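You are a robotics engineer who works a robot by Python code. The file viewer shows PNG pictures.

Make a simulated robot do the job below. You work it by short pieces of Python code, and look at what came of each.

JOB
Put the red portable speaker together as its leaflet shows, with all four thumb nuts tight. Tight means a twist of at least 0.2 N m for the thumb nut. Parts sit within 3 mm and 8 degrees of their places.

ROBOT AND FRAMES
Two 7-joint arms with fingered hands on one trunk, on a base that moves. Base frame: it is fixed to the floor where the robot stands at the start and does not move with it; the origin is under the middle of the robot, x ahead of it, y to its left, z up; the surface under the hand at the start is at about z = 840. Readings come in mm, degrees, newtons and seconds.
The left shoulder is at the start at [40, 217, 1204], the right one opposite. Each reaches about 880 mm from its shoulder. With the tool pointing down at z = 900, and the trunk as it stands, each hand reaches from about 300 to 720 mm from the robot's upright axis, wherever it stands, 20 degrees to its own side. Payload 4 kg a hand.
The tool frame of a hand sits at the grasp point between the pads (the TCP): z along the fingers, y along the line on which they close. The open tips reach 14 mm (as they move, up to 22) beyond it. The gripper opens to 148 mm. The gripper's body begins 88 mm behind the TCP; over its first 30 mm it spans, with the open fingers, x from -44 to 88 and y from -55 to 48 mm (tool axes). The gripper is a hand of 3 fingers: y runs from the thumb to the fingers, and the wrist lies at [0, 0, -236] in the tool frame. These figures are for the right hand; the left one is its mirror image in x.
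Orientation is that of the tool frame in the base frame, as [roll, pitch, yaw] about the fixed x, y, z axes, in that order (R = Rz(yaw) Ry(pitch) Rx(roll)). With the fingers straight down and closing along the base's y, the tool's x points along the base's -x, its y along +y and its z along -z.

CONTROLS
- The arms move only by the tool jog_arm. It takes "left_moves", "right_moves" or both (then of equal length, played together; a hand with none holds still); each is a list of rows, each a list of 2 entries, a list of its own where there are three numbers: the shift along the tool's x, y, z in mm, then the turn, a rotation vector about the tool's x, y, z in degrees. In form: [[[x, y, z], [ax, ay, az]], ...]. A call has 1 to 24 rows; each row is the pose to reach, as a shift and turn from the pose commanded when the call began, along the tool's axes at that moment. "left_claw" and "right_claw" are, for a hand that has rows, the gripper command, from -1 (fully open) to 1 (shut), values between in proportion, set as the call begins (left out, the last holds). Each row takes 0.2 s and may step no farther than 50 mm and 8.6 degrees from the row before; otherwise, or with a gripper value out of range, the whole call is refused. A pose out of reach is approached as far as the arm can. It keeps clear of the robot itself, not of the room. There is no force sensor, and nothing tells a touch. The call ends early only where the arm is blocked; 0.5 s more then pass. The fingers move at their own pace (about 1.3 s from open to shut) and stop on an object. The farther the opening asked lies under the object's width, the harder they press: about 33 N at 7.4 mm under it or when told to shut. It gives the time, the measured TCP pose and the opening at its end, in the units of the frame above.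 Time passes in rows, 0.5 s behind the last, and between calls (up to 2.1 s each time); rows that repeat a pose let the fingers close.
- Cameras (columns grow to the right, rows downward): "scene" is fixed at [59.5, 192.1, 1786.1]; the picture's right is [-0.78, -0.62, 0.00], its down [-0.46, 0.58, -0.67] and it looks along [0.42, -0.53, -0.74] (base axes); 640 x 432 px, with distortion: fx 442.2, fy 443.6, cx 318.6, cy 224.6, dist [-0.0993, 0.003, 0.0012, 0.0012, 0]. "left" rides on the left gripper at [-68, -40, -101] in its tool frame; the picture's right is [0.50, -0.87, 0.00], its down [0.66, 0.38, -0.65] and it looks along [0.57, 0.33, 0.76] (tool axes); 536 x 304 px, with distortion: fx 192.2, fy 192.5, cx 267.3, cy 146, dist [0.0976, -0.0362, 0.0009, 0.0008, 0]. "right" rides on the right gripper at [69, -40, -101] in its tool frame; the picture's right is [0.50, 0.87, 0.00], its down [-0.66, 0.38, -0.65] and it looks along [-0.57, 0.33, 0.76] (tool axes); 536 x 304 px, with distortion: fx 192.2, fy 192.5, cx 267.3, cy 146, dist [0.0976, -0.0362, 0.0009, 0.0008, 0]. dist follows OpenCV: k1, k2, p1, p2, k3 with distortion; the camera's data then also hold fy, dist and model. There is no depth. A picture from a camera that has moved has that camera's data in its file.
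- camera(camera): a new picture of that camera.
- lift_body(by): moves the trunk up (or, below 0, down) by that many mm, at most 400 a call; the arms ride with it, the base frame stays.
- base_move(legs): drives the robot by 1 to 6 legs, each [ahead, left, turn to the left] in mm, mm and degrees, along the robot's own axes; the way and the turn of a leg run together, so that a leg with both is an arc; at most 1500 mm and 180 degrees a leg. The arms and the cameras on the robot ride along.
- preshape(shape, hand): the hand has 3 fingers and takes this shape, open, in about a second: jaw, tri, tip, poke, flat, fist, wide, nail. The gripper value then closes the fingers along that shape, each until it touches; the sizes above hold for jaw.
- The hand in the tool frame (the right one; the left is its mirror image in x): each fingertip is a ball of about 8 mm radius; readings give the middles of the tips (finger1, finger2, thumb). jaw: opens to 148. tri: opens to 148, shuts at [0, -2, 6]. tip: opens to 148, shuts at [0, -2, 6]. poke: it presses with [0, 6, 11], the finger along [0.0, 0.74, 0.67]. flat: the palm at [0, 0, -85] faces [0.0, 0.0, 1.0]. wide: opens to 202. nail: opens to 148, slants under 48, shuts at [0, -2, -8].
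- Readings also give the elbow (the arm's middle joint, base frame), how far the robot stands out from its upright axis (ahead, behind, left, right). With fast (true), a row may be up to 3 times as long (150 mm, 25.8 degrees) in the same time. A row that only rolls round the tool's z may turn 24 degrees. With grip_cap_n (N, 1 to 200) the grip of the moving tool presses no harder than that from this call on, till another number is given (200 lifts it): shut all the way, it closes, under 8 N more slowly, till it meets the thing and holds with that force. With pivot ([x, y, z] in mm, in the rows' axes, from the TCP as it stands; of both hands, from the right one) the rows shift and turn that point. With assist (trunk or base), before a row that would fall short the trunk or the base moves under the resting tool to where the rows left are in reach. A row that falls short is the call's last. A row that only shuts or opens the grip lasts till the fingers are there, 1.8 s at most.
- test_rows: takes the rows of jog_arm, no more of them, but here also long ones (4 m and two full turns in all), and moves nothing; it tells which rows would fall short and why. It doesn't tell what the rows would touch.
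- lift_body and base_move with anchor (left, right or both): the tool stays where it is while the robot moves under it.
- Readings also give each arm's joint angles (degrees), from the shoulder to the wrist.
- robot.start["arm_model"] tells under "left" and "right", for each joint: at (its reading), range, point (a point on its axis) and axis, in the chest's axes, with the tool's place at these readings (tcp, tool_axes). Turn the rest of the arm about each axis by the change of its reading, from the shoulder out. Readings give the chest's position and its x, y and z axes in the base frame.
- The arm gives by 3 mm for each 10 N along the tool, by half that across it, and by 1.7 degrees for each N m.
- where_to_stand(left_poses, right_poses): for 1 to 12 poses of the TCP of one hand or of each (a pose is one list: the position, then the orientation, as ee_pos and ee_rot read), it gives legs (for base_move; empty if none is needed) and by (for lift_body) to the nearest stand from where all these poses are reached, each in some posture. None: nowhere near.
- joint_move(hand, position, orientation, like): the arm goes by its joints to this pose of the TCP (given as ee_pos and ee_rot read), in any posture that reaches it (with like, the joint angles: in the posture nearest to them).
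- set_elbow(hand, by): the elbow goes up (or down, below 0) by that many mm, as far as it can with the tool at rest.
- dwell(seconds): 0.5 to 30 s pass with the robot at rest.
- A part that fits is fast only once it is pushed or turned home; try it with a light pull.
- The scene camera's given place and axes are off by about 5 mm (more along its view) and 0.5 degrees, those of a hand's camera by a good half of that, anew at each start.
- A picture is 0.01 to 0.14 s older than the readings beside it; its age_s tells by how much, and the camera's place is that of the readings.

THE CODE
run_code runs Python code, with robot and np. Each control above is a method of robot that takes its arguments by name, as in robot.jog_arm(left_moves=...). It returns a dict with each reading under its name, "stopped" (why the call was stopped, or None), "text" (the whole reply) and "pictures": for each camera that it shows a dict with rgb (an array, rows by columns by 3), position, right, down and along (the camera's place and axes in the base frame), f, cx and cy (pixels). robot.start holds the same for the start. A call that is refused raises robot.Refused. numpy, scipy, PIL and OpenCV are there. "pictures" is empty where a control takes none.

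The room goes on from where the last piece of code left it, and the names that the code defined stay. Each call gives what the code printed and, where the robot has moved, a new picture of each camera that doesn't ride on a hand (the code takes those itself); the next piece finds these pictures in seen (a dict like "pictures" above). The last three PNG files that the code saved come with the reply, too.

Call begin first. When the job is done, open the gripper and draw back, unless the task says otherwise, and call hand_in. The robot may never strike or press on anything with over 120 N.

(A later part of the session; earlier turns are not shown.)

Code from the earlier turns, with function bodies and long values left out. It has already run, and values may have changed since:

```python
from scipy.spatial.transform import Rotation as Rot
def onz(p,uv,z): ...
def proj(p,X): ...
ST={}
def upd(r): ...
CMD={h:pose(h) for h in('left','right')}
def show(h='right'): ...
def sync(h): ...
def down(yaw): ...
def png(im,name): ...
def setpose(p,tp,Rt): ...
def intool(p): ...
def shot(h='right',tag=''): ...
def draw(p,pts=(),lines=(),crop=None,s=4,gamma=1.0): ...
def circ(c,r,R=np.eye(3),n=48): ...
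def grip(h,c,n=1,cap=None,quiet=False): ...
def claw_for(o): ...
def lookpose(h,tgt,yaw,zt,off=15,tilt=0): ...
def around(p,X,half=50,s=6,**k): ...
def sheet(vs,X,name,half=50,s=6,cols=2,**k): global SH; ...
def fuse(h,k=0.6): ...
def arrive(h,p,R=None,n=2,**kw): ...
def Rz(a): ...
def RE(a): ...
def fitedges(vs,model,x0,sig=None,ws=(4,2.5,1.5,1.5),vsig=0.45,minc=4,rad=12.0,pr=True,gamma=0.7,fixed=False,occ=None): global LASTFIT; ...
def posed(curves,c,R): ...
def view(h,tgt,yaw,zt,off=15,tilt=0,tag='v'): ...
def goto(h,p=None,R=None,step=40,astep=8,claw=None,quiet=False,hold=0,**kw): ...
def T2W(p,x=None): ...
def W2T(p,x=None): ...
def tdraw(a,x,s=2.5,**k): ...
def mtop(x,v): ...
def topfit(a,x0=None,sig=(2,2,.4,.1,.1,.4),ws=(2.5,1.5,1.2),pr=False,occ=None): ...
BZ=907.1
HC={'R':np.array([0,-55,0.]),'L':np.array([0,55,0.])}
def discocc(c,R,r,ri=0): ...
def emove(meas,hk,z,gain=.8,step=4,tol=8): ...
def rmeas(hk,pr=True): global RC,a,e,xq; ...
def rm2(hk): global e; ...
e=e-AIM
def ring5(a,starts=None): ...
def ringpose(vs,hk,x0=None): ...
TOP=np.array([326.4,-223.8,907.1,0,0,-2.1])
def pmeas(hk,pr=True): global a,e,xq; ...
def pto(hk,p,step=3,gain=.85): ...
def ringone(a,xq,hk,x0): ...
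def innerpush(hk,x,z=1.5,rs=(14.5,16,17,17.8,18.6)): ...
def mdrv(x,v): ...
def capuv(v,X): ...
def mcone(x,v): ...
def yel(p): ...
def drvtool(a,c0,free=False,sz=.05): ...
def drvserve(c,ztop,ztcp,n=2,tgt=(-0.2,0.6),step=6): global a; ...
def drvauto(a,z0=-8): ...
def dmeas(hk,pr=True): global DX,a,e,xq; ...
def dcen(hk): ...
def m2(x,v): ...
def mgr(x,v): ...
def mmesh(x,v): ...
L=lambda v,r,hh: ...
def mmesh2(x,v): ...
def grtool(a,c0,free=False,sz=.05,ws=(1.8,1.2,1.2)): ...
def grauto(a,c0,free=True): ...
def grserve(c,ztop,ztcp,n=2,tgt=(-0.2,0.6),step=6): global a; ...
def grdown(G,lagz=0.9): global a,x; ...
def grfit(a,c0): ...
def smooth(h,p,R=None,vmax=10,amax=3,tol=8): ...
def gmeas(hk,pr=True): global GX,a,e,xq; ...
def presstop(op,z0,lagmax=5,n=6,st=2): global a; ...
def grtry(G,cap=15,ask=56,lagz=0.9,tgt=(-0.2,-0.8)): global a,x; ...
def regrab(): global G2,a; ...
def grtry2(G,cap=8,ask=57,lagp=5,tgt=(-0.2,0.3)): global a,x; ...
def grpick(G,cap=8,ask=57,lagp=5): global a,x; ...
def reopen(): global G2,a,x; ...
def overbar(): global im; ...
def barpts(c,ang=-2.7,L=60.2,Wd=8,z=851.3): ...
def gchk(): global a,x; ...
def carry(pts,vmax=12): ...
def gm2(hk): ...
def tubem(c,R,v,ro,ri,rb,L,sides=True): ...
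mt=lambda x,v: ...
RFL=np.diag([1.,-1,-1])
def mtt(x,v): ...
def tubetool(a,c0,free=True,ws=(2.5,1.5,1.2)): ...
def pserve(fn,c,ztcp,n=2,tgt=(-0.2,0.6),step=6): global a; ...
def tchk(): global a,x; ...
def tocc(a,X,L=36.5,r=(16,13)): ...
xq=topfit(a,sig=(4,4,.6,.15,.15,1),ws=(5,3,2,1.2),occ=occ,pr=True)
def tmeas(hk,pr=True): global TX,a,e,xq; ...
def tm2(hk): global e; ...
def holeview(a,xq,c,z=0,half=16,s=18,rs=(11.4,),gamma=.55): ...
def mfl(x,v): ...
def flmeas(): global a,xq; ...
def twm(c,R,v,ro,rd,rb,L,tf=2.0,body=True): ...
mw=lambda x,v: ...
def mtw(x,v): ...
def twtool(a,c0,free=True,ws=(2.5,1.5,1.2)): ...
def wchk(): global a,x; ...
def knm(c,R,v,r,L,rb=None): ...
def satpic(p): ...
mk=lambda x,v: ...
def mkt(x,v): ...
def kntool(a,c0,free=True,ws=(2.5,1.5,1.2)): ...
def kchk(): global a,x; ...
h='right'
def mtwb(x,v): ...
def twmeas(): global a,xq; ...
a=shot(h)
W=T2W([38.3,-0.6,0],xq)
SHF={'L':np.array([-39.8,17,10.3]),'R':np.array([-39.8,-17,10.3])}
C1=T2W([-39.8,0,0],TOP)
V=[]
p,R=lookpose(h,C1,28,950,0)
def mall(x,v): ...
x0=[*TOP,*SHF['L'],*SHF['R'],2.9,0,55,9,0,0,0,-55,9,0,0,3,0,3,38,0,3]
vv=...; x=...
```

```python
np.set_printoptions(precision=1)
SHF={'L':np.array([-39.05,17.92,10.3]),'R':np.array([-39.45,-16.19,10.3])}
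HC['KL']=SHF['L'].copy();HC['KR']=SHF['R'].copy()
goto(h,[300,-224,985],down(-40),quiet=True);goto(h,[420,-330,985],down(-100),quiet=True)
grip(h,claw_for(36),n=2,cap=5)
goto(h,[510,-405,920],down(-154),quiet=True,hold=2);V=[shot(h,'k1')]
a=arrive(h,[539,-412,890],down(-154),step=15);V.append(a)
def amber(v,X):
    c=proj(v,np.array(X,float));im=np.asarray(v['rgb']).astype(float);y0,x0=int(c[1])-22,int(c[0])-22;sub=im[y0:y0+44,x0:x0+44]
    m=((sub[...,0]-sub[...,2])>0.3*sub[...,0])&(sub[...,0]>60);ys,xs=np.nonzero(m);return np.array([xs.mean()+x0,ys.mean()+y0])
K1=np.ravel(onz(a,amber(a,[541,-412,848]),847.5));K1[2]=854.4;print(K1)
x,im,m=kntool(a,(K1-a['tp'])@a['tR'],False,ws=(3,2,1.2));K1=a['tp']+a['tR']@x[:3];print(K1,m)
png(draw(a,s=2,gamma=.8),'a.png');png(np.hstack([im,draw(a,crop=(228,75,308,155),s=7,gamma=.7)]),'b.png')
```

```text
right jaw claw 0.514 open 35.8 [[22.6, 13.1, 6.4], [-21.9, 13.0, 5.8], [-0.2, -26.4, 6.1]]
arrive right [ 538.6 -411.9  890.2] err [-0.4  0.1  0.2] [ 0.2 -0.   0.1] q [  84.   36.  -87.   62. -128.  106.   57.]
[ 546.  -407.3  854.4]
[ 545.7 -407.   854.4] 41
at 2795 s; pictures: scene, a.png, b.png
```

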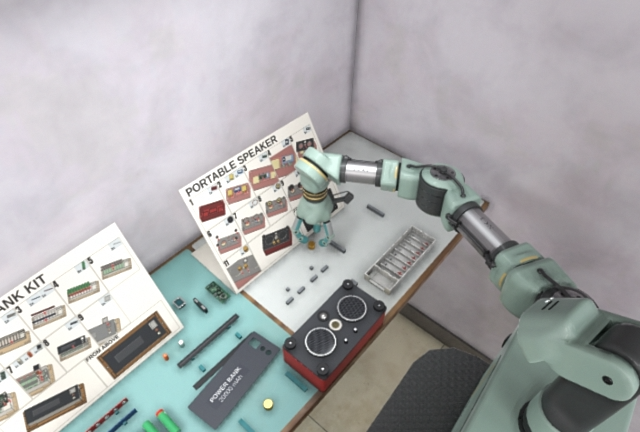

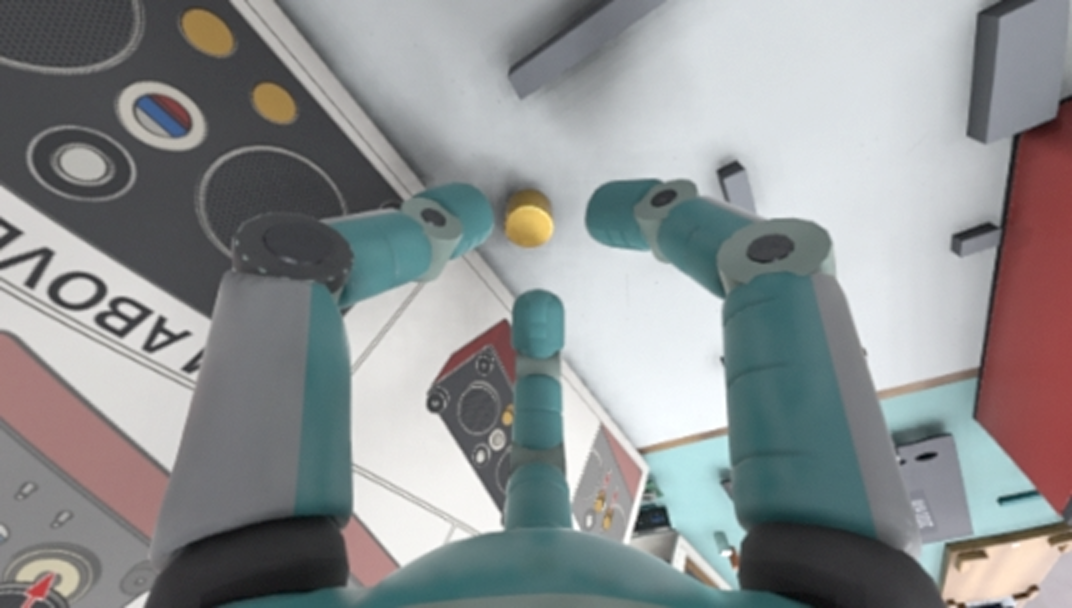

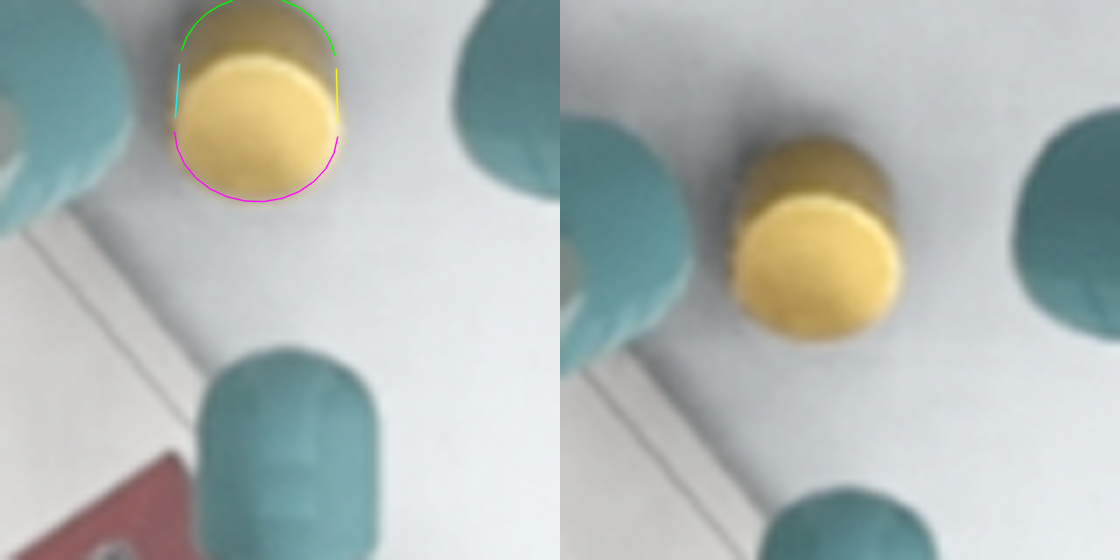

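```python
foot=onz(a,np.array([[412/2,170/2],[515/2,292/2],[300/2,35/2]]),839.5);print(foot)
grip(h,claw_for(30),n=2,cap=5)
x,im1=pserve(kntool,K1,875,n=2);x,im1=pserve(kntool,K1,860,step=4,n=2)
png(draw(a,s=2,gamma=.8),'a.png')
```

```text
[[ 575.2 -447.6  839.5]
 [ 578.9 -371.2  839.5]
 [ 572.1 -498.3  839.5]]
right jaw claw 0.595 open 31.2 [[20.1, 11.1, 6.4], [-19.8, 10.6, 6.4], [0.9, -23.1, 6.9]]
part in tool [-0.5  1.4 20.6] n 41 tcp [ 545.1 -409.3  875. ] lag [-0.3 -1.2 -0.2] tips [[20.1, 11.1, 6.4], [-19.8, 10.6, 6.4], [0.9, -23.1, 6.9]]
part in tool [-1.4  0.5  6.7] n 42 tcp [ 544.6 -408.1  861.1] lag [-1.   0.2  0.6] tips [[20.1, 11.1, 6.4], [-19.8, 10.6, 6.4], [0.9, -23.1, 6.9]]
at 2799 s; pictures: scene, a.png
```

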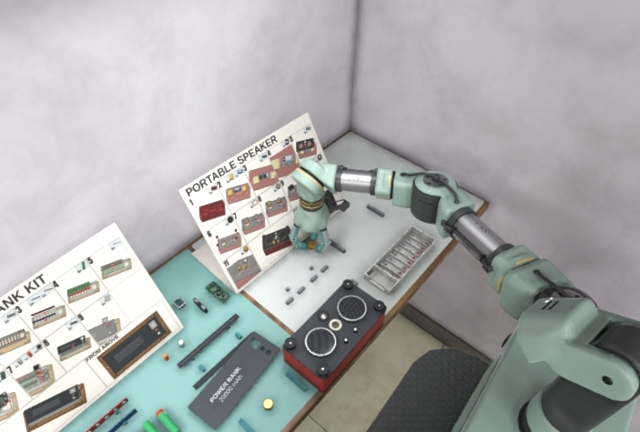

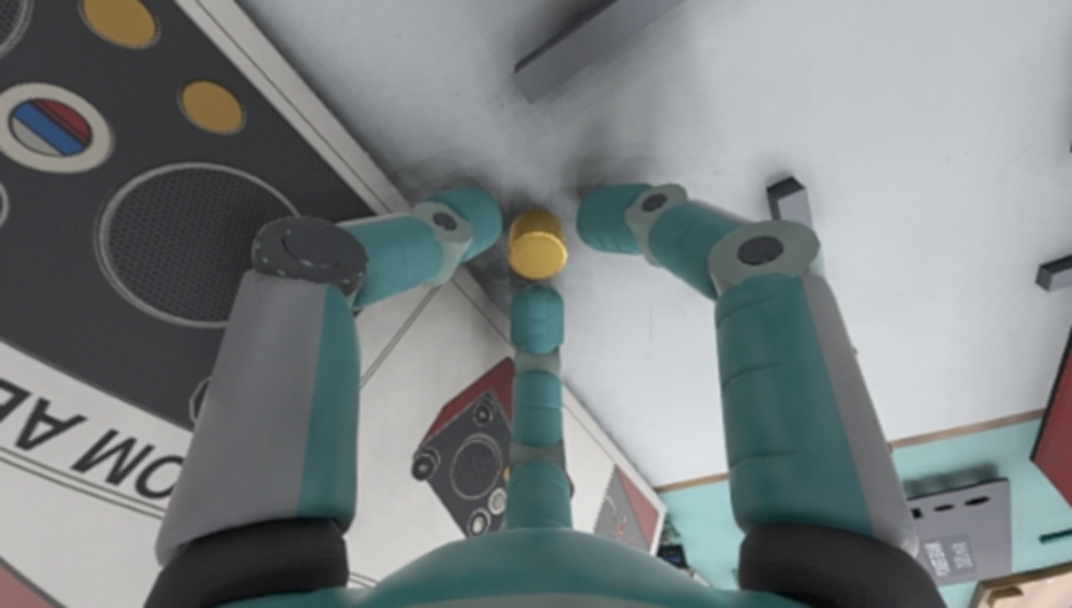

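```python
def ambpic(p):
    im=np.asarray(p['rgb']).astype(float);lin=im;g=(lin[...,0]-lin[...,2])/(lin.sum(2)+30)
    q=dict(p);q['rgb']=np.dstack([np.clip(100+600*g,0,255)]*3);return q
for i in range(7):
    a=shot(h);x,im,m=kntool(a,(K1-a['tp'])@a['tR'],False);d=a['tR']@np.r_[x[:2]-[-.2,.5],0]
    goto(h,CMD[h][0]+d*(.6 if a['tp'][2]>857 else 0)+[0,0,-1.5],quiet=True,tol=20);a=shot(h);print(a['tp'].round(1),(a['tp']-CMD[h][0]).round(1),x.round(1))
    if (a['tp']-CMD[h][0])[2]>1.8: break
KREF=a;pt=intool(a)
mc=lambda x,v:knm(np.array([x[0],x[1],14.8-x[3]]),RFL,v,x[2],x[3],x[4])
for pic in (pt,ambpic(pt)):
    xx,_=fitedges([pic],mc,[x[0],x[1],9.6,14.9,9.85],sig=(3,3,1,1,1),ws=(2,1.2,1.2),rad=8,minc=4,gamma=.7 if pic is pt else 1)
png(np.hstack([draw(pt,lines=mc(xx,pt),crop=(238,100,298,160),s=10,gamma=.7),draw(ambpic(pt),lines=mc(xx,pt),crop=(238,100,298,160),s=10),draw(pt,crop=(238,100,298,160),s=10,gamma=.7)]),'a.png')
```

```text
[ 546.  -408.7  859.6] [-0.3 -0.7  0.5] [-1.4  0.5  6.7  0.  -0. ]
[ 545.3 -408.1  856.9] [-1.2 -0.3 -0.6] [-0.7  0.8  5.1  0.  -0. ]
[ 544.7 -407.2  855. ] [-1.8  0.6 -1. ] [-0.3 -0.   2.5  0.  -0. ]
[ 545.6 -407.8  854.7] [-0.9 -0.1  0.2] [-0.3  0.2  0.6  0.  -0. ]
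[ 545.9 -407.9  854.9] [-0.6 -0.2  1.9] [ 0.1  0.7  0.3  0.  -0. ]
fit [ 0.37 -0.02  9.06 15.78  9.81] sd [0.2  0.14 0.12 0.36 0.15] n 41 med px 0.16
fit [ 0.98 -0.09 10.04 16.21  9.02] sd [0.2  0.13 0.11 0.35 0.16] n 41 med px 0.19
at 2802 s; pictures: scene, a.png
```

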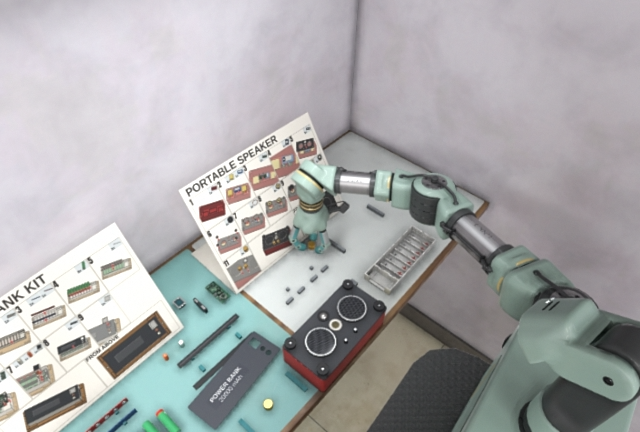

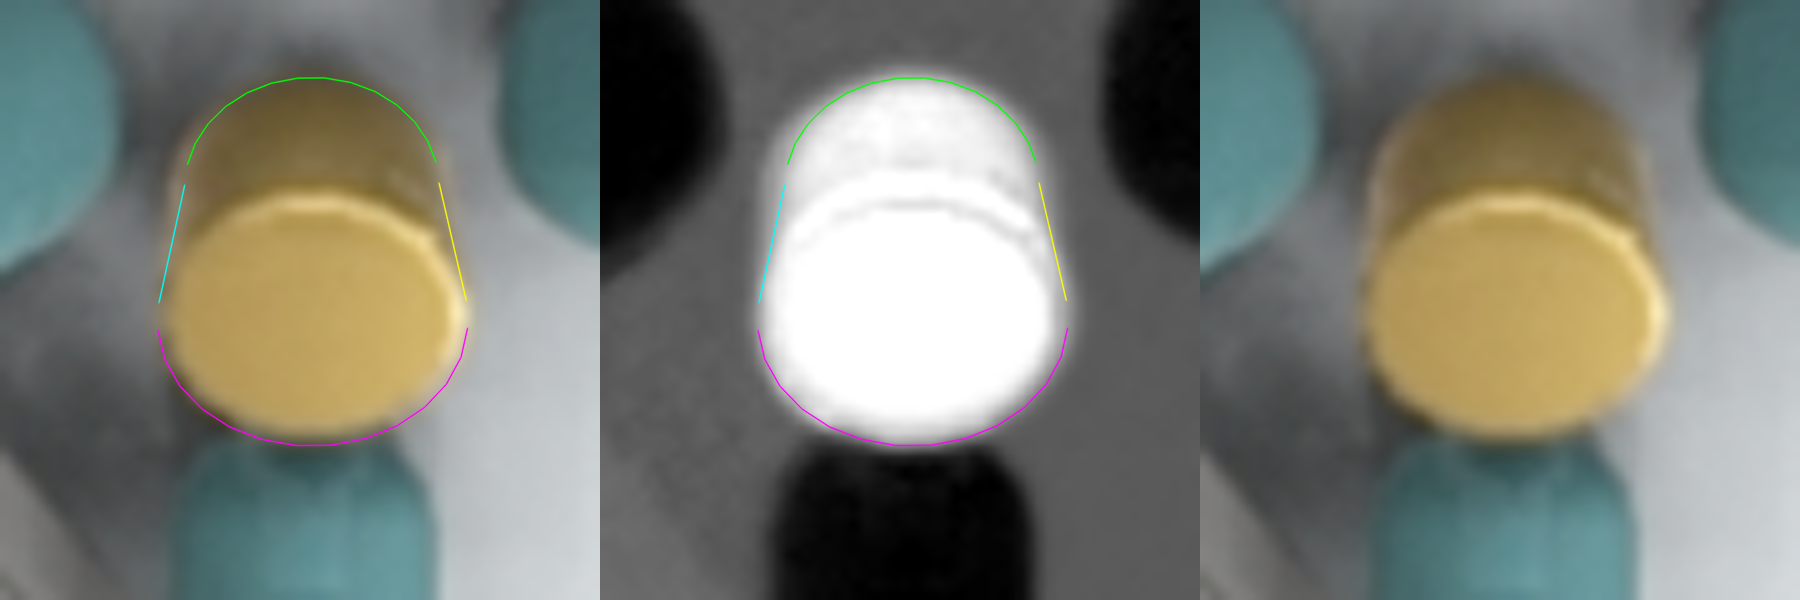

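```python
def knm2(c,R,v,r,L,sides=True):
    u=(v['position']-c)@R;az=np.arctan2(u[1],u[0]);D=np.hypot(u[0],u[1]);s=np.linspace(-1,1,14)
    f=lambda r,an,z:np.c_[r*np.cos(an),r*np.sin(an),z+0*an]@R.T+c
    C=[f(r,az+np.pi+s*1.55,0),f(r,az+s*1.3,0),f(r,az+s*1.2,-L)]
    if sides:
        for sg in(-1,1):
            an=az+sg*np.arccos(r/D);C.append(f(r,np.full(7,an),np.linspace(-1,-L+1,7)))
    return C
mc=lambda x,v:knm2(np.array([x[0],x[1],14.8-x[3]]),RFL,v,x[2],x[3])
xx,_=fitedges([pt],mc,[0.2,0,9.8,14.2],sig=(3,3,1,1),ws=(1.5,1.2,1.2),rad=8,minc=3)
im0=draw(pt,lines=mc(xx,pt),crop=(238,100,298,160),s=10,gamma=.7)
KR_,KL_=xx[2],xx[3]
def mkt(x,v): return knm2(x[:3],Rot.from_rotvec(np.radians([x[3],x[4],0])).as_matrix()@RFL,v,KR_,KL_)
def kntool(a,c0,free=True,ws=(2.5,1.5,1.2),sz=.5):
    pt=intool(a);c0=np.r_[c0,0,0][:5]
    x,_=fitedges([pt],mkt,c0,sig=(3,3,*((sz,5,5) if free else (.05,.05,.05))),ws=ws,rad=7.5,pr=False,minc=3)
    return x,draw(pt,lines=mkt(x,pt),crop=(238,100,298,160),s=10,gamma=.7),LASTFIT['n']
goto(h,CMD[h][0]+[0,0,2.6],quiet=True,tol=20)
a=shot(h);x,im1,m=kntool(a,[xx[0],xx[1],14.8-KL_+a['tp'][2]-KREF['tp'][2]],sz=1.5);print(a['tp'],x,m)
grip(h,claw_for(13),n=3,cap=8);im2=kchk()
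smooth(h,CMD[h][0]+[0,0,6],vmax=2);im3=kchk()
png(np.hstack([im0,im2,im3]),'a.png')
```

```text
fit [ 0.52  0.14  9.82 14.77] sd [0.14 0.1  0.07 0.24] n 52 med px 0.24
[ 545.7 -408.2  855.8] [ 0.3  1.1  1.6  1.9 -1. ] 56
right jaw claw 0.824 open 17.7 [[12.8, 8.0, 4.0], [-14.3, 7.1, 5.4], [-0.1, -15.1, 5.1]]
tcp [ 545.4 -408.3  855.7] [-0.4  1.1  0.4  0.4  0.4] 36 [[12.8, 8.0, 4.0], [-14.3, 7.1, 5.4], [-0.1, -15.1, 5.1]] 17.7
tcp [ 547.1 -408.2  860.4] [ 0.1  0.9 -0.3  0.5  0.6] 37 [[12.8, 8.0, 4.0], [-14.3, 7.1, 5.4], [-0.1, -15.1, 5.1]] 17.7
at 2805 s; pictures: scene, a.png
```

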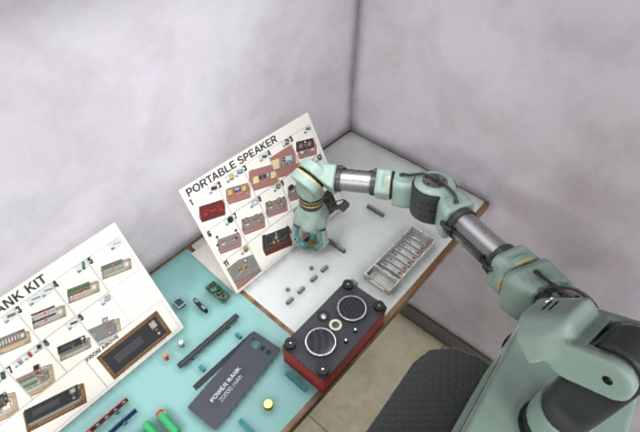

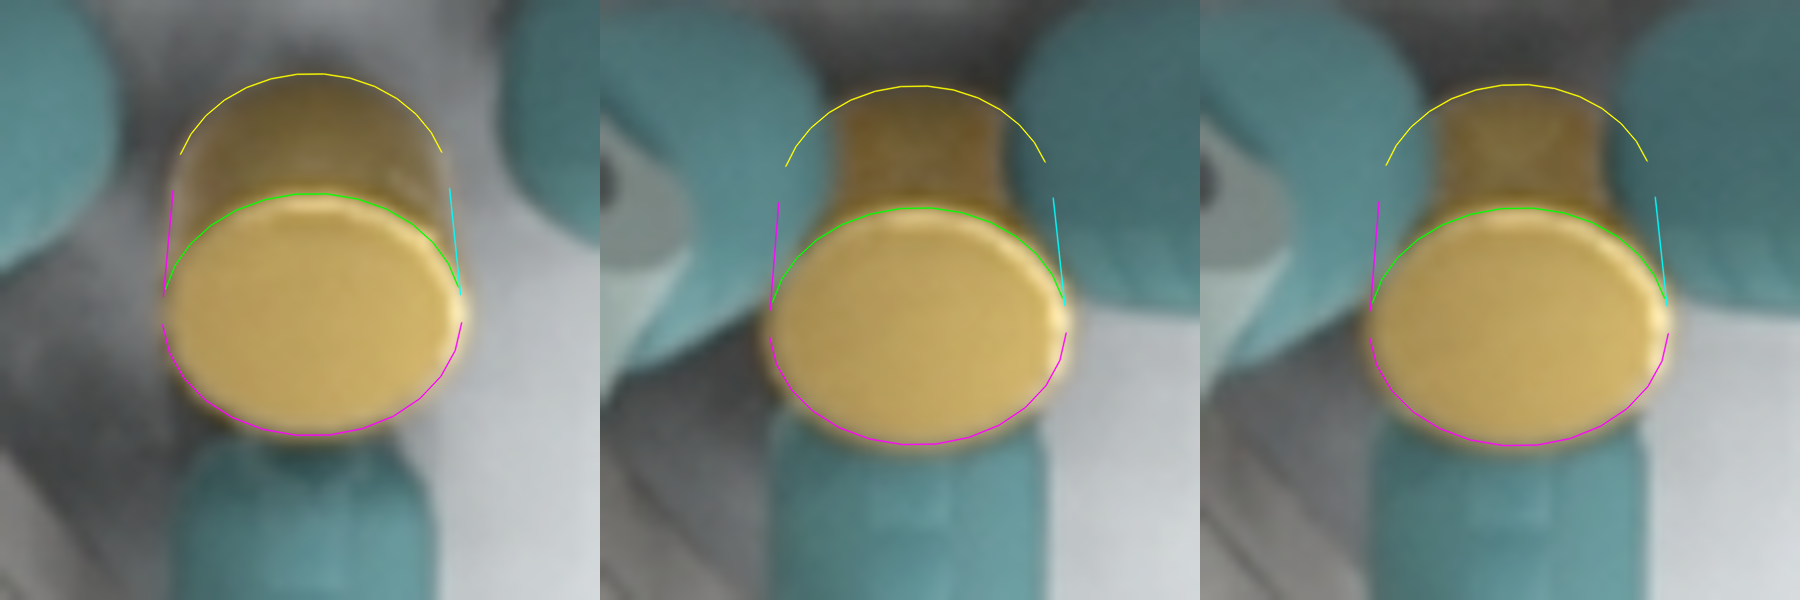

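```python
KZ=0.3
smooth(h,[540,-408,900],vmax=8);smooth(h,[470,-380,955],down(-130),vmax=15);kchk()
W=T2W(SHF['L'],TOP)
smooth(h,[W[0],W[1],960],down(-112),vmax=15);fuse(h,.8);kchk()
EXTRA=[circ([0,55.,9.7],30.88,n=36),circ([0,-55.,9.7],30.88,n=36),circ([2.9,0,3.6],8.68,n=16),circ(SHF['L'],2.93,n=12),circ(SHF['R'],2.93,n=12)];HOLES=[]
KX=x.copy()
def kmeas(hk,pr=True):
    global a,xq,e,KX
    a=shot(h,'knob');KX,im,m=kntool(a,[KX[0],KX[1],KZ,KX[3]*.7,KX[4]*.7],ws=(1.5,1.2,1.2),sz=KSZ)
    occ,cw,Rd=tocc(a,KX,L=15,r=(12,12))
    xq=topfit(a,sig=(2,2,.6,.15,.15,.5),occ=occ)
    e=W2T(cw+Rd[:,2]*KL_,xq)-HC[hk];ev=e[2];e[2]=a['tp'][2]-BZ-KX[2]-KL_-10.3
    n=-Rd[:,2]@Rz(TOP[5])
    if pr: print('bottom - shaft top',np.array2string(e,precision=2),'zvis %.1f'%ev,'lean',np.degrees(n[:2]).round(1),'| in tool',KX.round(1),m,'lag',(a['tp']-CMD[h][0]).round(1),'box d',(xq-TOP)[[0,1,2,5]].round(1),'n',LASTFIT['n'],a['opening'])
    pt=intool(a);S=T2W(HC[hk],xq);St=(S-a['tp'])@a['tR']
    return draw(pt,lines=[circ(St,2.93)]+mkt(KX,pt)[:3],crop=(233,80,303,160),s=8,gamma=.6)
KSZ=.1
kmeas('KL');im1=emove(kmeas,'KL',22,step=6)
png(im1,'a.png');png(tdraw(a,xq,s=2),'b.png')
```

```text
tcp [ 469.4 -379.9  953.7] [-0.2  0.9 -0.2 -0.2 -1. ] 36 [[12.8, 8.0, 4.0], [-14.3, 7.1, 5.4], [-0.1, -15.1, 5.1]] 17.7
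tcp [ 287.3 -204.1  959.6] [-0.1  0.8 -0.1 -1.3 -0.4] 36 [[12.8, 8.0, 4.0], [-13.4, 8.5, 5.2], [-0.4, -14.5, 5.7]] 16.0
bottom - shaft top [-2.13  1.22 27.12] zvis 26.9 lean [ 1.4 -0.7] | in tool [-0.3  0.9  0.3 -1.7 -0.1] 35 lag [-0.2  0.1 -0.1] box d [ 0.2 -0.3  0.3 -0.3] n 103 16.0
bottom - shaft top [-1.22  0.86 20.98] zvis 21.2 lean [ 2.  -0.6] | in tool [-0.3  0.9  0.3 -2.1  0.2] 35 lag [-1.   0.7 -1.1] box d [-0.1 -0.4 -0.3 -0.2] n 98 16.0
at 2817 s; pictures: scene, a.png, b.png
```

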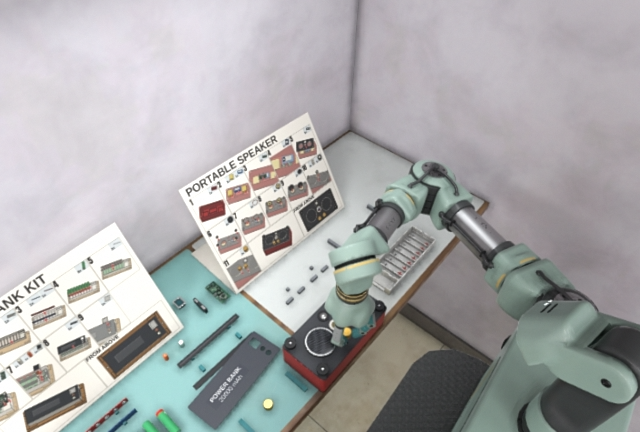

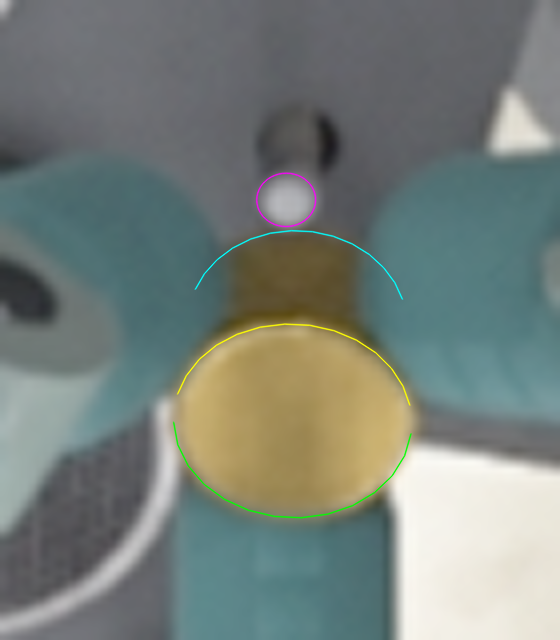

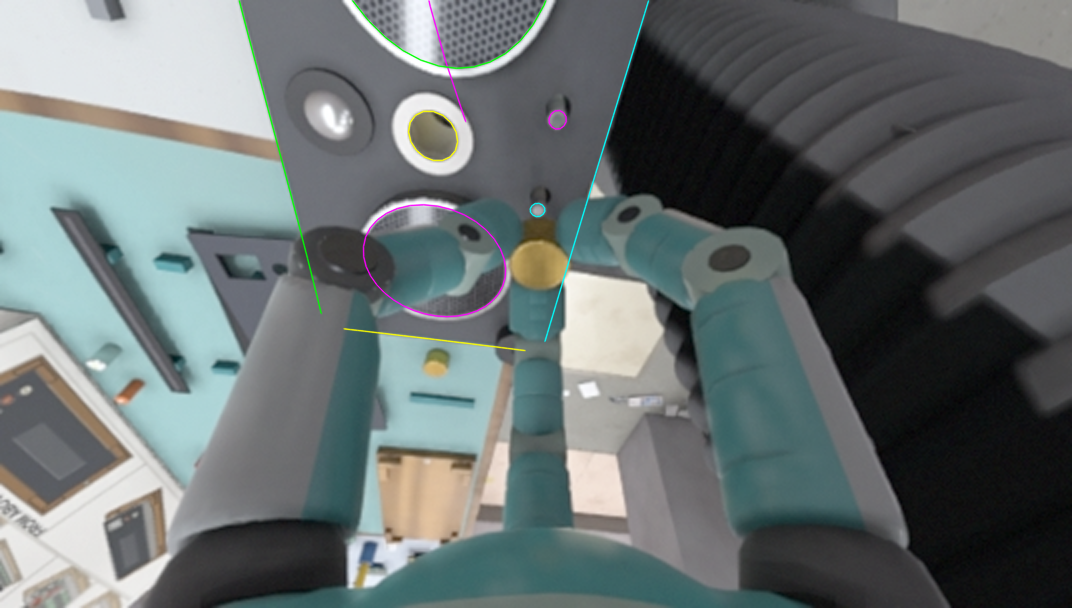

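```python
emove(kmeas,'KL',10);emove(kmeas,'KL',4);im=emove(kmeas,'KL',1.8,gain=.7)
for i in range(4):
    if np.abs(e[:2]).max()<0.35: break
    im=emove(kmeas,'KL',1.5,gain=.6)
png(im,'a.png')
```

```text
bottom - shaft top [ 0.92 -0.48  9.33] zvis 10.1 lean [ 1.2 -0.8] | in tool [-0.3  0.9  0.3 -1.4 -0.2] 34 lag [-0.9  0.3 -1.8] box d [-0.9  0.1 -0.8 -0.2] n 91 16.0
bottom - shaft top [-0.62 -0.3   6.12] zvis 5.4 lean [ 0.9 -1. ] | in tool [-0.2  1.1  0.3 -1.4 -0.5] 38 lag [-0.6  0.   0.3] box d [ 0.1 -0.1  0.7 -0.3] n 92 16.5
bottom - shaft top [-0.07  0.75  0.92] zvis 0.6 lean [ 1.8 -1.6] | in tool [-0.2  1.1  0.3 -2.3 -0.8] 36 lag [-0.9  1.  -0.5] box d [-0.6  0.2  0.3 -0.3] n 93 16.3
bottom - shaft top [ 0.22 -0.26  0.44] zvis 0.7 lean [ 2.2 -1.6] | in tool [-0.2  1.   0.3 -2.7 -0.7] 34 lag [-0.7 -0.  -1.6] box d [-0.6 -0.2 -0.2 -0.2] n 94 16.5
at 2820 s; pictures: scene, a.png
```

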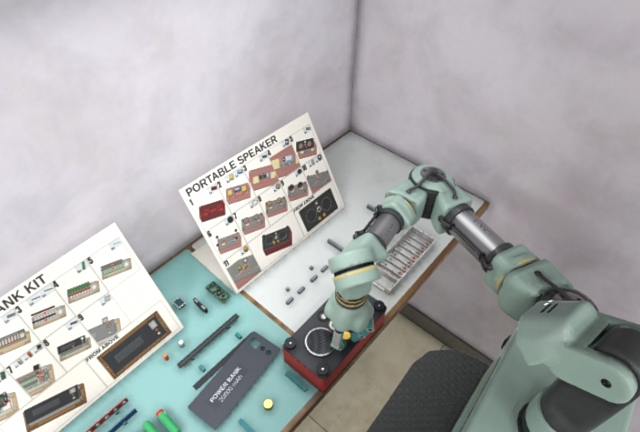

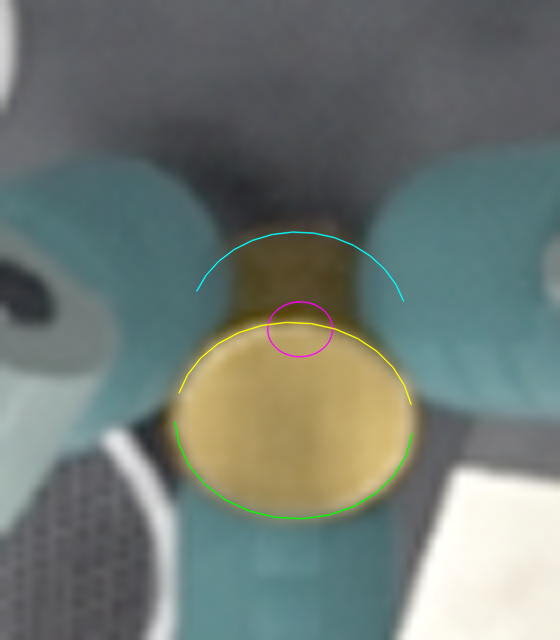

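```python
def topshift():
    """image shift of the knob's top along the picture's column, in mm of tool z"""
    pt=intool(a);x,_=fitedges([pt],lambda x,v:mkt(np.r_[K0[0]+x[0]*.5,K0[1]+x[0]*.866,x[1],K0[3],K0[4]],v)[:2],[0,K0[2]],sig=(3,5),ws=(2.5,1.2),rad=7.5,pr=False,minc=3);return x-[0,K0[2]]
K0=KX.copy();l0=(a['tp']-CMD[h][0])[2]
for i in range(5):
    goto(h,CMD[h][0]+Rz(TOP[5])@np.r_[-.4*e[:2],-1.0],quiet=True,tol=20);im=kmeas('KL');ts=topshift();print('   top shift',ts.round(2))
    if ts[1]<-1.2 or (a['tp']-CMD[h][0])[2]>1.5: print('resist');break
png(im,'a.png')
```

```text
bottom - shaft top [ 0.8  -0.7  -1.27] zvis -0.5 lean [0.7 0.1] | in tool [-0.1  0.8  0.3 -0.7  0.4] 37 lag [ 0.1  0.9 -2.3] box d [-0.   0.6 -0.8 -0.3] n 93 16.5
   top shift [-0.  -0.1]
bottom - shaft top [ 0.27  0.91 -1.08] zvis -0.9 lean [ 2.  -2.1] | in tool [-0.3  0.9  0.3 -2.7 -1.1] 34 lag [-0.2 -0.3 -1.1] box d [-0.5 -1.1 -0.2 -0.2] n 92 16.8
   top shift [-0.1 -0.1]
bottom - shaft top [ 0.5   0.71 -1.12] zvis -0.9 lean [ 1.1 -1.6] | in tool [-0.2  0.8  0.2 -1.7 -1. ] 38 lag [-0.2  0.  -0.2] box d [-0.5 -1.1 -0.2 -0.2] n 92 16.8
   top shift [-0.1 -0.1]
bottom - shaft top [-0.34  0.91 -3.3 ] zvis -3.3 lean [ 1.  -2.5] | in tool [-0.3  1.1  0.2 -1.8 -1.8] 37 lag [-1.   1.1 -1.4] box d [-0.9 -0.1  0.  -0.2] n 92 17.0
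   top shift [ 0.1 -0.7]
bottom - shaft top [-0.31  0.87 -3.44] zvis -3.5 lean [ 0.8 -2.4] | in tool [-0.4  1.2  0.2 -1.7 -1.8] 38 lag [-1.1  1.3 -0.5] box d [-0.9 -0.2  0.  -0.3] n 91 17.0
   top shift [ 0.1 -0.8]
at 2822 s; pictures: scene, a.png
```

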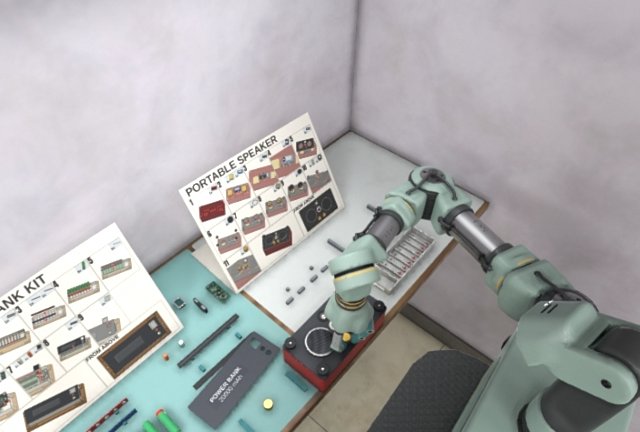

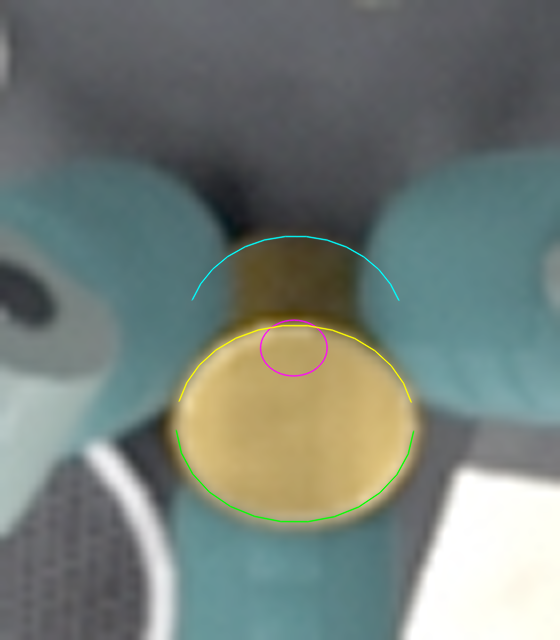

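```python
for i in range(5):
    goto(h,CMD[h][0]+Rz(TOP[5])@np.r_[-.3*e[:2],-1.0],quiet=True,tol=20);im=kmeas('KL');ts=topshift();print('   top shift',ts.round(2))
    if ts[1]<-2.0 or (a['tp']-CMD[h][0])[2]>1.5: print('resist');break
png(im,'a.png')
```

```text
bottom - shaft top [-0.56  1.25 -4.01] zvis -4.6 lean [ 1.  -3.1] | in tool [-0.9  1.8  0.3 -2.1 -2.3] 36 lag [-0.5  1.7 -0.1] box d [-0.3  0.4  0.6 -0.2] n 92 16.9
   top shift [ 0.3 -1.6]
bottom - shaft top [ 0.15 -0.74 -6.24] zvis -6.6 lean [ 1.6 -3.5] | in tool [-0.8  1.6  0.3 -2.8 -2.5] 35 lag [ 0.4 -0.1 -1.3] box d [ 0.1  0.2  0.4 -0.3] n 86 16.9
   top shift [ 0.2 -1.3]
bottom - shaft top [-0.82 -0.33 -7.76] zvis -7.9 lean [ 2.5 -4.7] | in tool [-0.2  1.2  0.3 -4.  -3.5] 34 lag [-0.8  0.6 -1.8] box d [-0.3  0.2  0.1 -0.3] n 81 17.2
   top shift [ 0.2 -0.2]
bottom - shaft top [-0.28 -0.53 -7.7 ] zvis -8.0 lean [ 1.2 -3.8] | in tool [-0.1  1.1  0.3 -2.5 -3.1] 37 lag [-1.   0.5 -0.8] box d [-0.4  0.1  0.3 -0.3] n 83 17.0
   top shift [ 0.2 -0.2]
bottom - shaft top [ 0.15 -0.62 -8.41] zvis -8.8 lean [ 1.7 -2.9] | in tool [-0.1  1.3  0.2 -2.7 -2.1] 36 lag [ 0.1  0.3 -0.5] box d [-0.   0.1  0.4 -0.2] n 84 17.0
   top shift [ 0.3 -0.6]
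at 2825 s; pictures: scene, a.png
```

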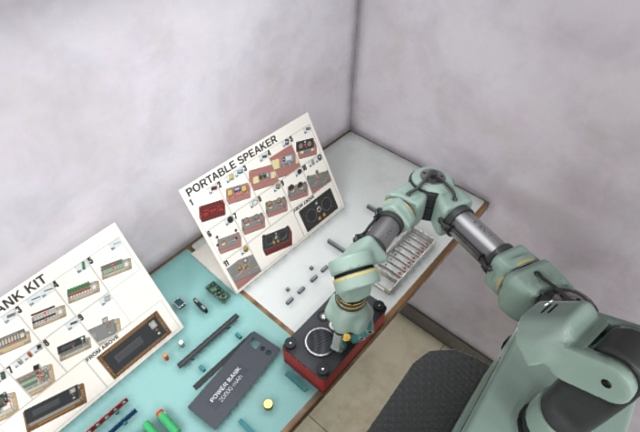

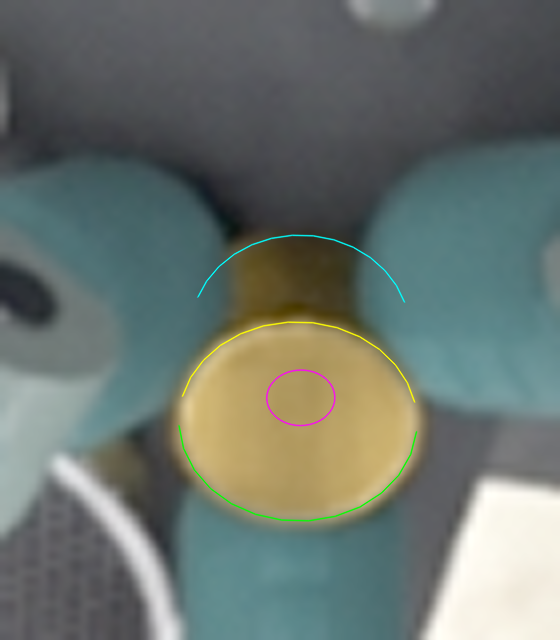

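```python
for i in range(4):
    goto(h,CMD[h][0]+Rz(TOP[5])@np.r_[-.2*e[:2],-0.9],quiet=True,tol=20);im=kmeas('KL');ts=topshift();print('   top shift',ts.round(2))
    if ts[1]<-1.6 or (a['tp']-CMD[h][0])[2]>0.9: print('resist');break
grip(h,claw_for(25),n=3,cap=8)
goto(h,CMD[h][0]+[0,0,22],step=4,quiet=True,tol=20)
grip(h,claw_for(40),n=2,cap=8)
def mknb(x,v): return knm2(x[:3],Rot.from_rotvec(np.radians([x[3],x[4],0])).as_matrix(),v,KR_,KL_)
def knmeas(hk):
    global a,xq
    a=shot(h);xq=topfit(a,sig=(2,2,.6,.15,.15,.5),occ=discocc(T2W(HC[hk]+[0,0,3],TOP),np.eye(3),16));Rb=RE(xq[3:6]);v=setpose(a,(a['tp']-xq[:3])@Rb,Rb.T@a['tR'])
    x,_=fitedges([v],mknb,[*HC[hk][:2],16,0,0],sig=(.5,.5,3,3,3),ws=(2.5,1.5,1.2),rad=8,minc=3);return x,around(v,x[:3]-[0,0,6],30,9,lines=mknb(x,v),gamma=.6)[0]
x,im=knmeas('KL');png(im,'a.png')
```

```text
bottom - shaft top [  0.31   0.27 -10.54] zvis -10.2 lean [ 0.3 -1.9] | in tool [-0.5  1.5  0.2 -1.  -1.5] 38 lag [-0.3  1.1 -1.7] box d [-0.4  0.2 -0.3 -0.3] n 88 17.2
   top shift [ 0.3 -1. ]
bottom - shaft top [ -0.29   0.45 -10.7 ] zvis -10.4 lean [ 1.2 -2.3] | in tool [-0.5  1.6  0.3 -2.  -1.6] 37 lag [-0.7  1.1 -1. ] box d [-0.4  0.1 -0.3 -0.3] n 88 17.2
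   top shift [ 0.3 -1. ]
bottom - shaft top [ -0.37   2.14 -11.19] zvis -11.5 lean [ 2.  -4.8] | in tool [-1.3  2.1  0.3 -3.5 -3.7] 27 lag [-0.1  1.5 -0.5] box d [-0.2  0.3  0.3 -0.3] n 87 16.8
   top shift [ 0.3 -2. ]
resist
right jaw claw 0.662 open 26.2 [[16.2, 9.5, 5.9], [-16.7, 10.0, 6.4], [0.3, -20.3, 4.4]]
right jaw claw 0.459 open 41.7 [[24.2, 15.1, 5.9], [-23.0, 14.4, 6.0], [0.2, -28.5, 4.7]]
fit [-39.04  17.67  15.14   1.62   0.17] sd [0.09 0.28 0.49 0.58 0.61] n 52 med px 0.13
at 2831 s; pictures: scene, a.png
```

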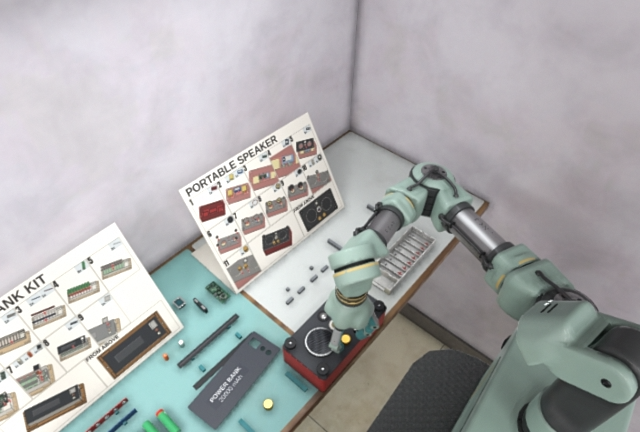

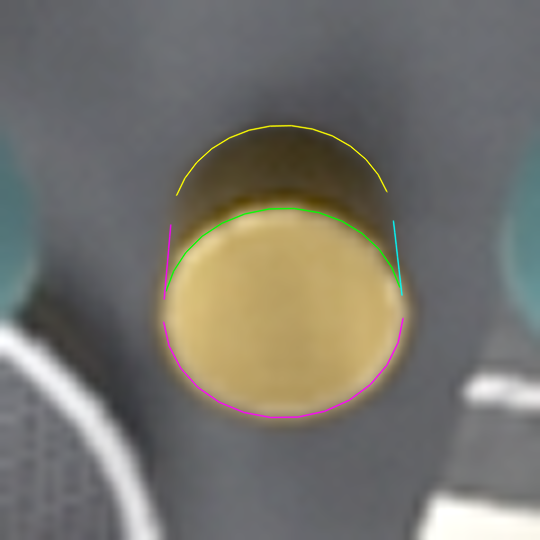

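```python
def knpress(hk):
    global a
    goto(h,np.r_[CMD[h][0][:2],BZ+40],quiet=True)
    for i in range(2):
        x,im=knmeas(hk);W=T2W(np.r_[x[:2],0],xq);d=W[:2]-(a['tp']+a['tR']@np.array([0,0.3,0]))[:2]
        if np.abs(d).max()<0.7: break
        goto(h,CMD[h][0]+np.r_[d*.8,0],quiet=True)
    presstop(1.5,34,lagmax=2.6,n=7,st=1.3)
    grip(h,claw_for(40),n=2,cap=8);return knmeas(hk)
x,im=knpress('KL')
goto(h,np.r_[CMD[h][0][:2],975],quiet=True)
goto(h,[345,-13,960],down(-72),quiet=True)
a=arrive(h,[345,-13.5,890],down(-72),step=15)
K2=np.ravel(onz(a,amber(a,[345,-13.5,848]),847.5));K2[2]=854.0;print(K2)
x,im2,m=kntool(a,(K2-a['tp'])@a['tR'],False,ws=(3,2,1.2));K2=a['tp']+a['tR']@x[:3];print(K2,m)
png(im,'a.png');png(draw(a,s=2,gamma=.8),'b.png')
```

```text
fit [-39.04  17.33  15.72   1.67   0.37] sd [0.09 0.28 0.5  0.59 0.68] n 53 med px 0.15
fit [-39.    17.66  15.13   1.29   0.38] sd [0.09 0.29 0.52 0.6  0.67] n 50 med px 0.14
tcp [ 289.9 -205.8   31.5] lag [ 1.4 -0.1 -1.2] [6.  6.9 5.9]
tcp [ 290.1 -205.6   31.4] lag [1.6 0.1 0. ] [6.  6.9 5.9]
tcp [ 290.  -205.4   31.1] lag [1.5 0.3 1. ] [6.  6.9 5.9]
tcp [ 288.9 -205.3   31.8] lag [0.3 0.4 3. ] [6.  7.  5.9]
right jaw claw 0.459 open 40.1 [[24.3, 13.9, 5.4], [-23.8, 14.6, 5.8], [0.4, -27.7, 6.0]]
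fit [-38.99  17.41  15.69   1.49   0.37] sd [0.09 0.28 0.53 0.59 0.62] n 53 med px 0.14
arrive right [344.7 -13.9 889.7] err [-0.3 -0.4 -0.3] [0.2 0.  0.2] q [  87.    1.  -94.   93. -126.  104.   42.]
[344.1 -11.6 854. ]
[344.7 -11.9 854. ] 53
at 2844 s; pictures: scene, a.png, b.png
```

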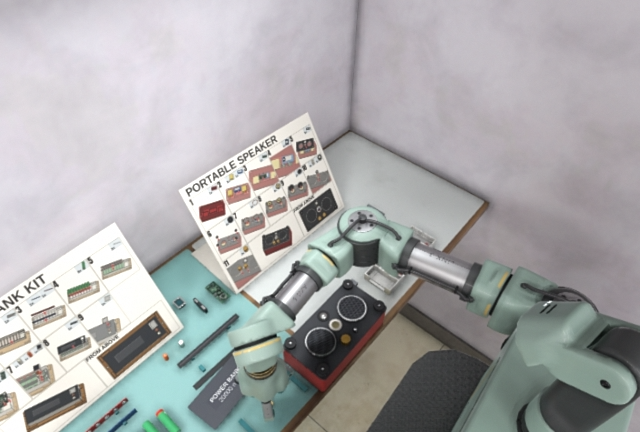

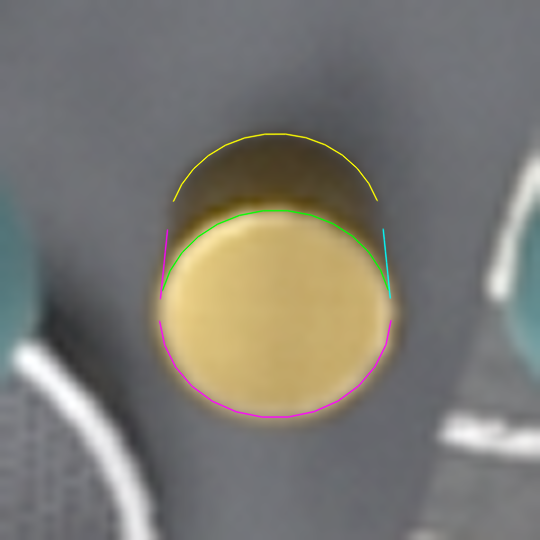

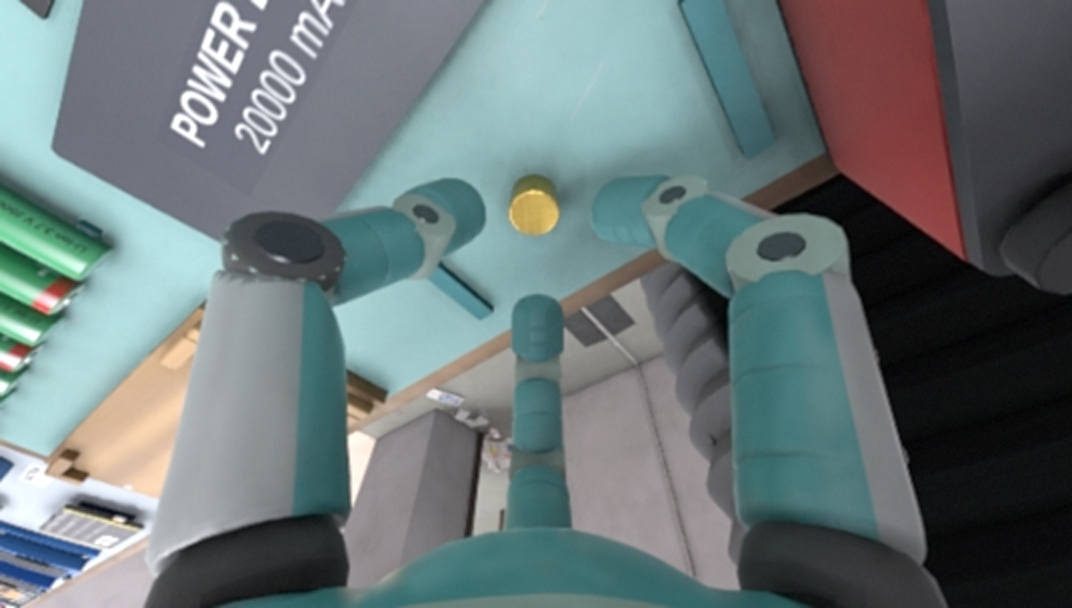

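```python
grip(h,claw_for(30),n=2,cap=5)
x,im1=pserve(kntool,K2,875,n=2);x,im1=pserve(kntool,K2,860,step=4,n=2)
for i in range(7):
    a=shot(h);x,im,m=kntool(a,(K2-a['tp'])@a['tR'],False);d=a['tR']@np.r_[x[:2]-[-.2,.5],0]
    goto(h,CMD[h][0]+d*(.6 if a['tp'][2]>857 else 0)+[0,0,-1.5],quiet=True,tol=20);a=shot(h);print(a['tp'].round(1),(a['tp']-CMD[h][0]).round(1),x.round(1))
    if (a['tp']-CMD[h][0])[2]>1.8: break
KREF2=a;lg=(a['tp']-CMD[h][0])[2]
x,im0,m=kntool(a,[x[0],x[1],14.8-KL_],sz=.05);print('at mat',x,m)
goto(h,CMD[h][0]+[0,0,lg+0.8],quiet=True,tol=20)
a=shot(h);dz=a['tp'][2]-KREF2['tp'][2];x,im1,m=kntool(a,[x[0],x[1],14.8-KL_+dz],sz=1.0);print(dz,x,m)
grip(h,claw_for(13),n=3,cap=8);x[2]-=0.6;im2=kchk()
smooth(h,CMD[h][0]+[0,0,6],vmax=2);im3=kchk()
png(np.hstack([im0,im2,im3]),'a.png')
```

```text
right jaw claw 0.595 open 28.9 [[18.9, 11.0, 6.0], [-18.8, 11.3, 5.9], [0.2, -22.7, 6.0]]
part in tool [-0.6  1.  22.2] n 55 tcp [346.2 -12.3 876.2] lag [ 1.1 -0.4  0.6] tips [[18.9, 11.0, 6.0], [-18.8, 11.3, 5.9], [0.2, -22.7, 6.0]]
part in tool [0.8 0.6 6.6] n 53 tcp [345.  -10.2 860.6] lag [0.5 1.2 0.4] tips [[18.9, 11.0, 6.0], [-18.8, 11.3, 5.9], [0.2, -22.7, 6.0]]
[344.9 -10.9 859.6] [0.4 1.1 0.9] [ 0.8  0.6  6.6 -0.   0. ]
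[343.9 -11.1 857.7] [-0.4  0.9  0.5] [-0.5  0.8  5.6 -0.   0. ]
[345.3 -10.5 855.7] [ 0.4  1.8 -0. ] [ 0.7 -0.2  3.7 -0.   0. ]
[345.5 -11.3 854.9] [0.6 1.  0.7] [ 0.4  0.4  1.7 -0.   0. ]
[345.6 -11.1 854.7] [0.8 1.2 2. ] [ 0.1 -0.1  0.9 -0.   0. ]
at mat [ 0.7 -0.   0.  -2.5  0.9] 54
0.5561261070497494 [ 0.8  0.2  0.6 -2.2  1.1] 53
right jaw claw 0.824 open 18.4 [[13.0, 8.0, 5.1], [-14.0, 6.6, 4.9], [-0.1, -15.4, 5.6]]
tcp [345.8 -10.9 855.2] [-0.1  0.3 -0.5 -3.3  1.3] 41 [[13.0, 8.0, 5.1], [-14.0, 6.6, 4.9], [-0.1, -15.4, 5.6]] 18.4
tcp [344.9 -11.3 861.7] [ 0.3  0.1 -0.6 -3.8  1.3] 39 [[14.2, 7.3, 5.2], [-14.0, 6.6, 4.9], [-0.1, -15.4, 5.6]] 18.0
at 2855 s; pictures: scene, a.png
```

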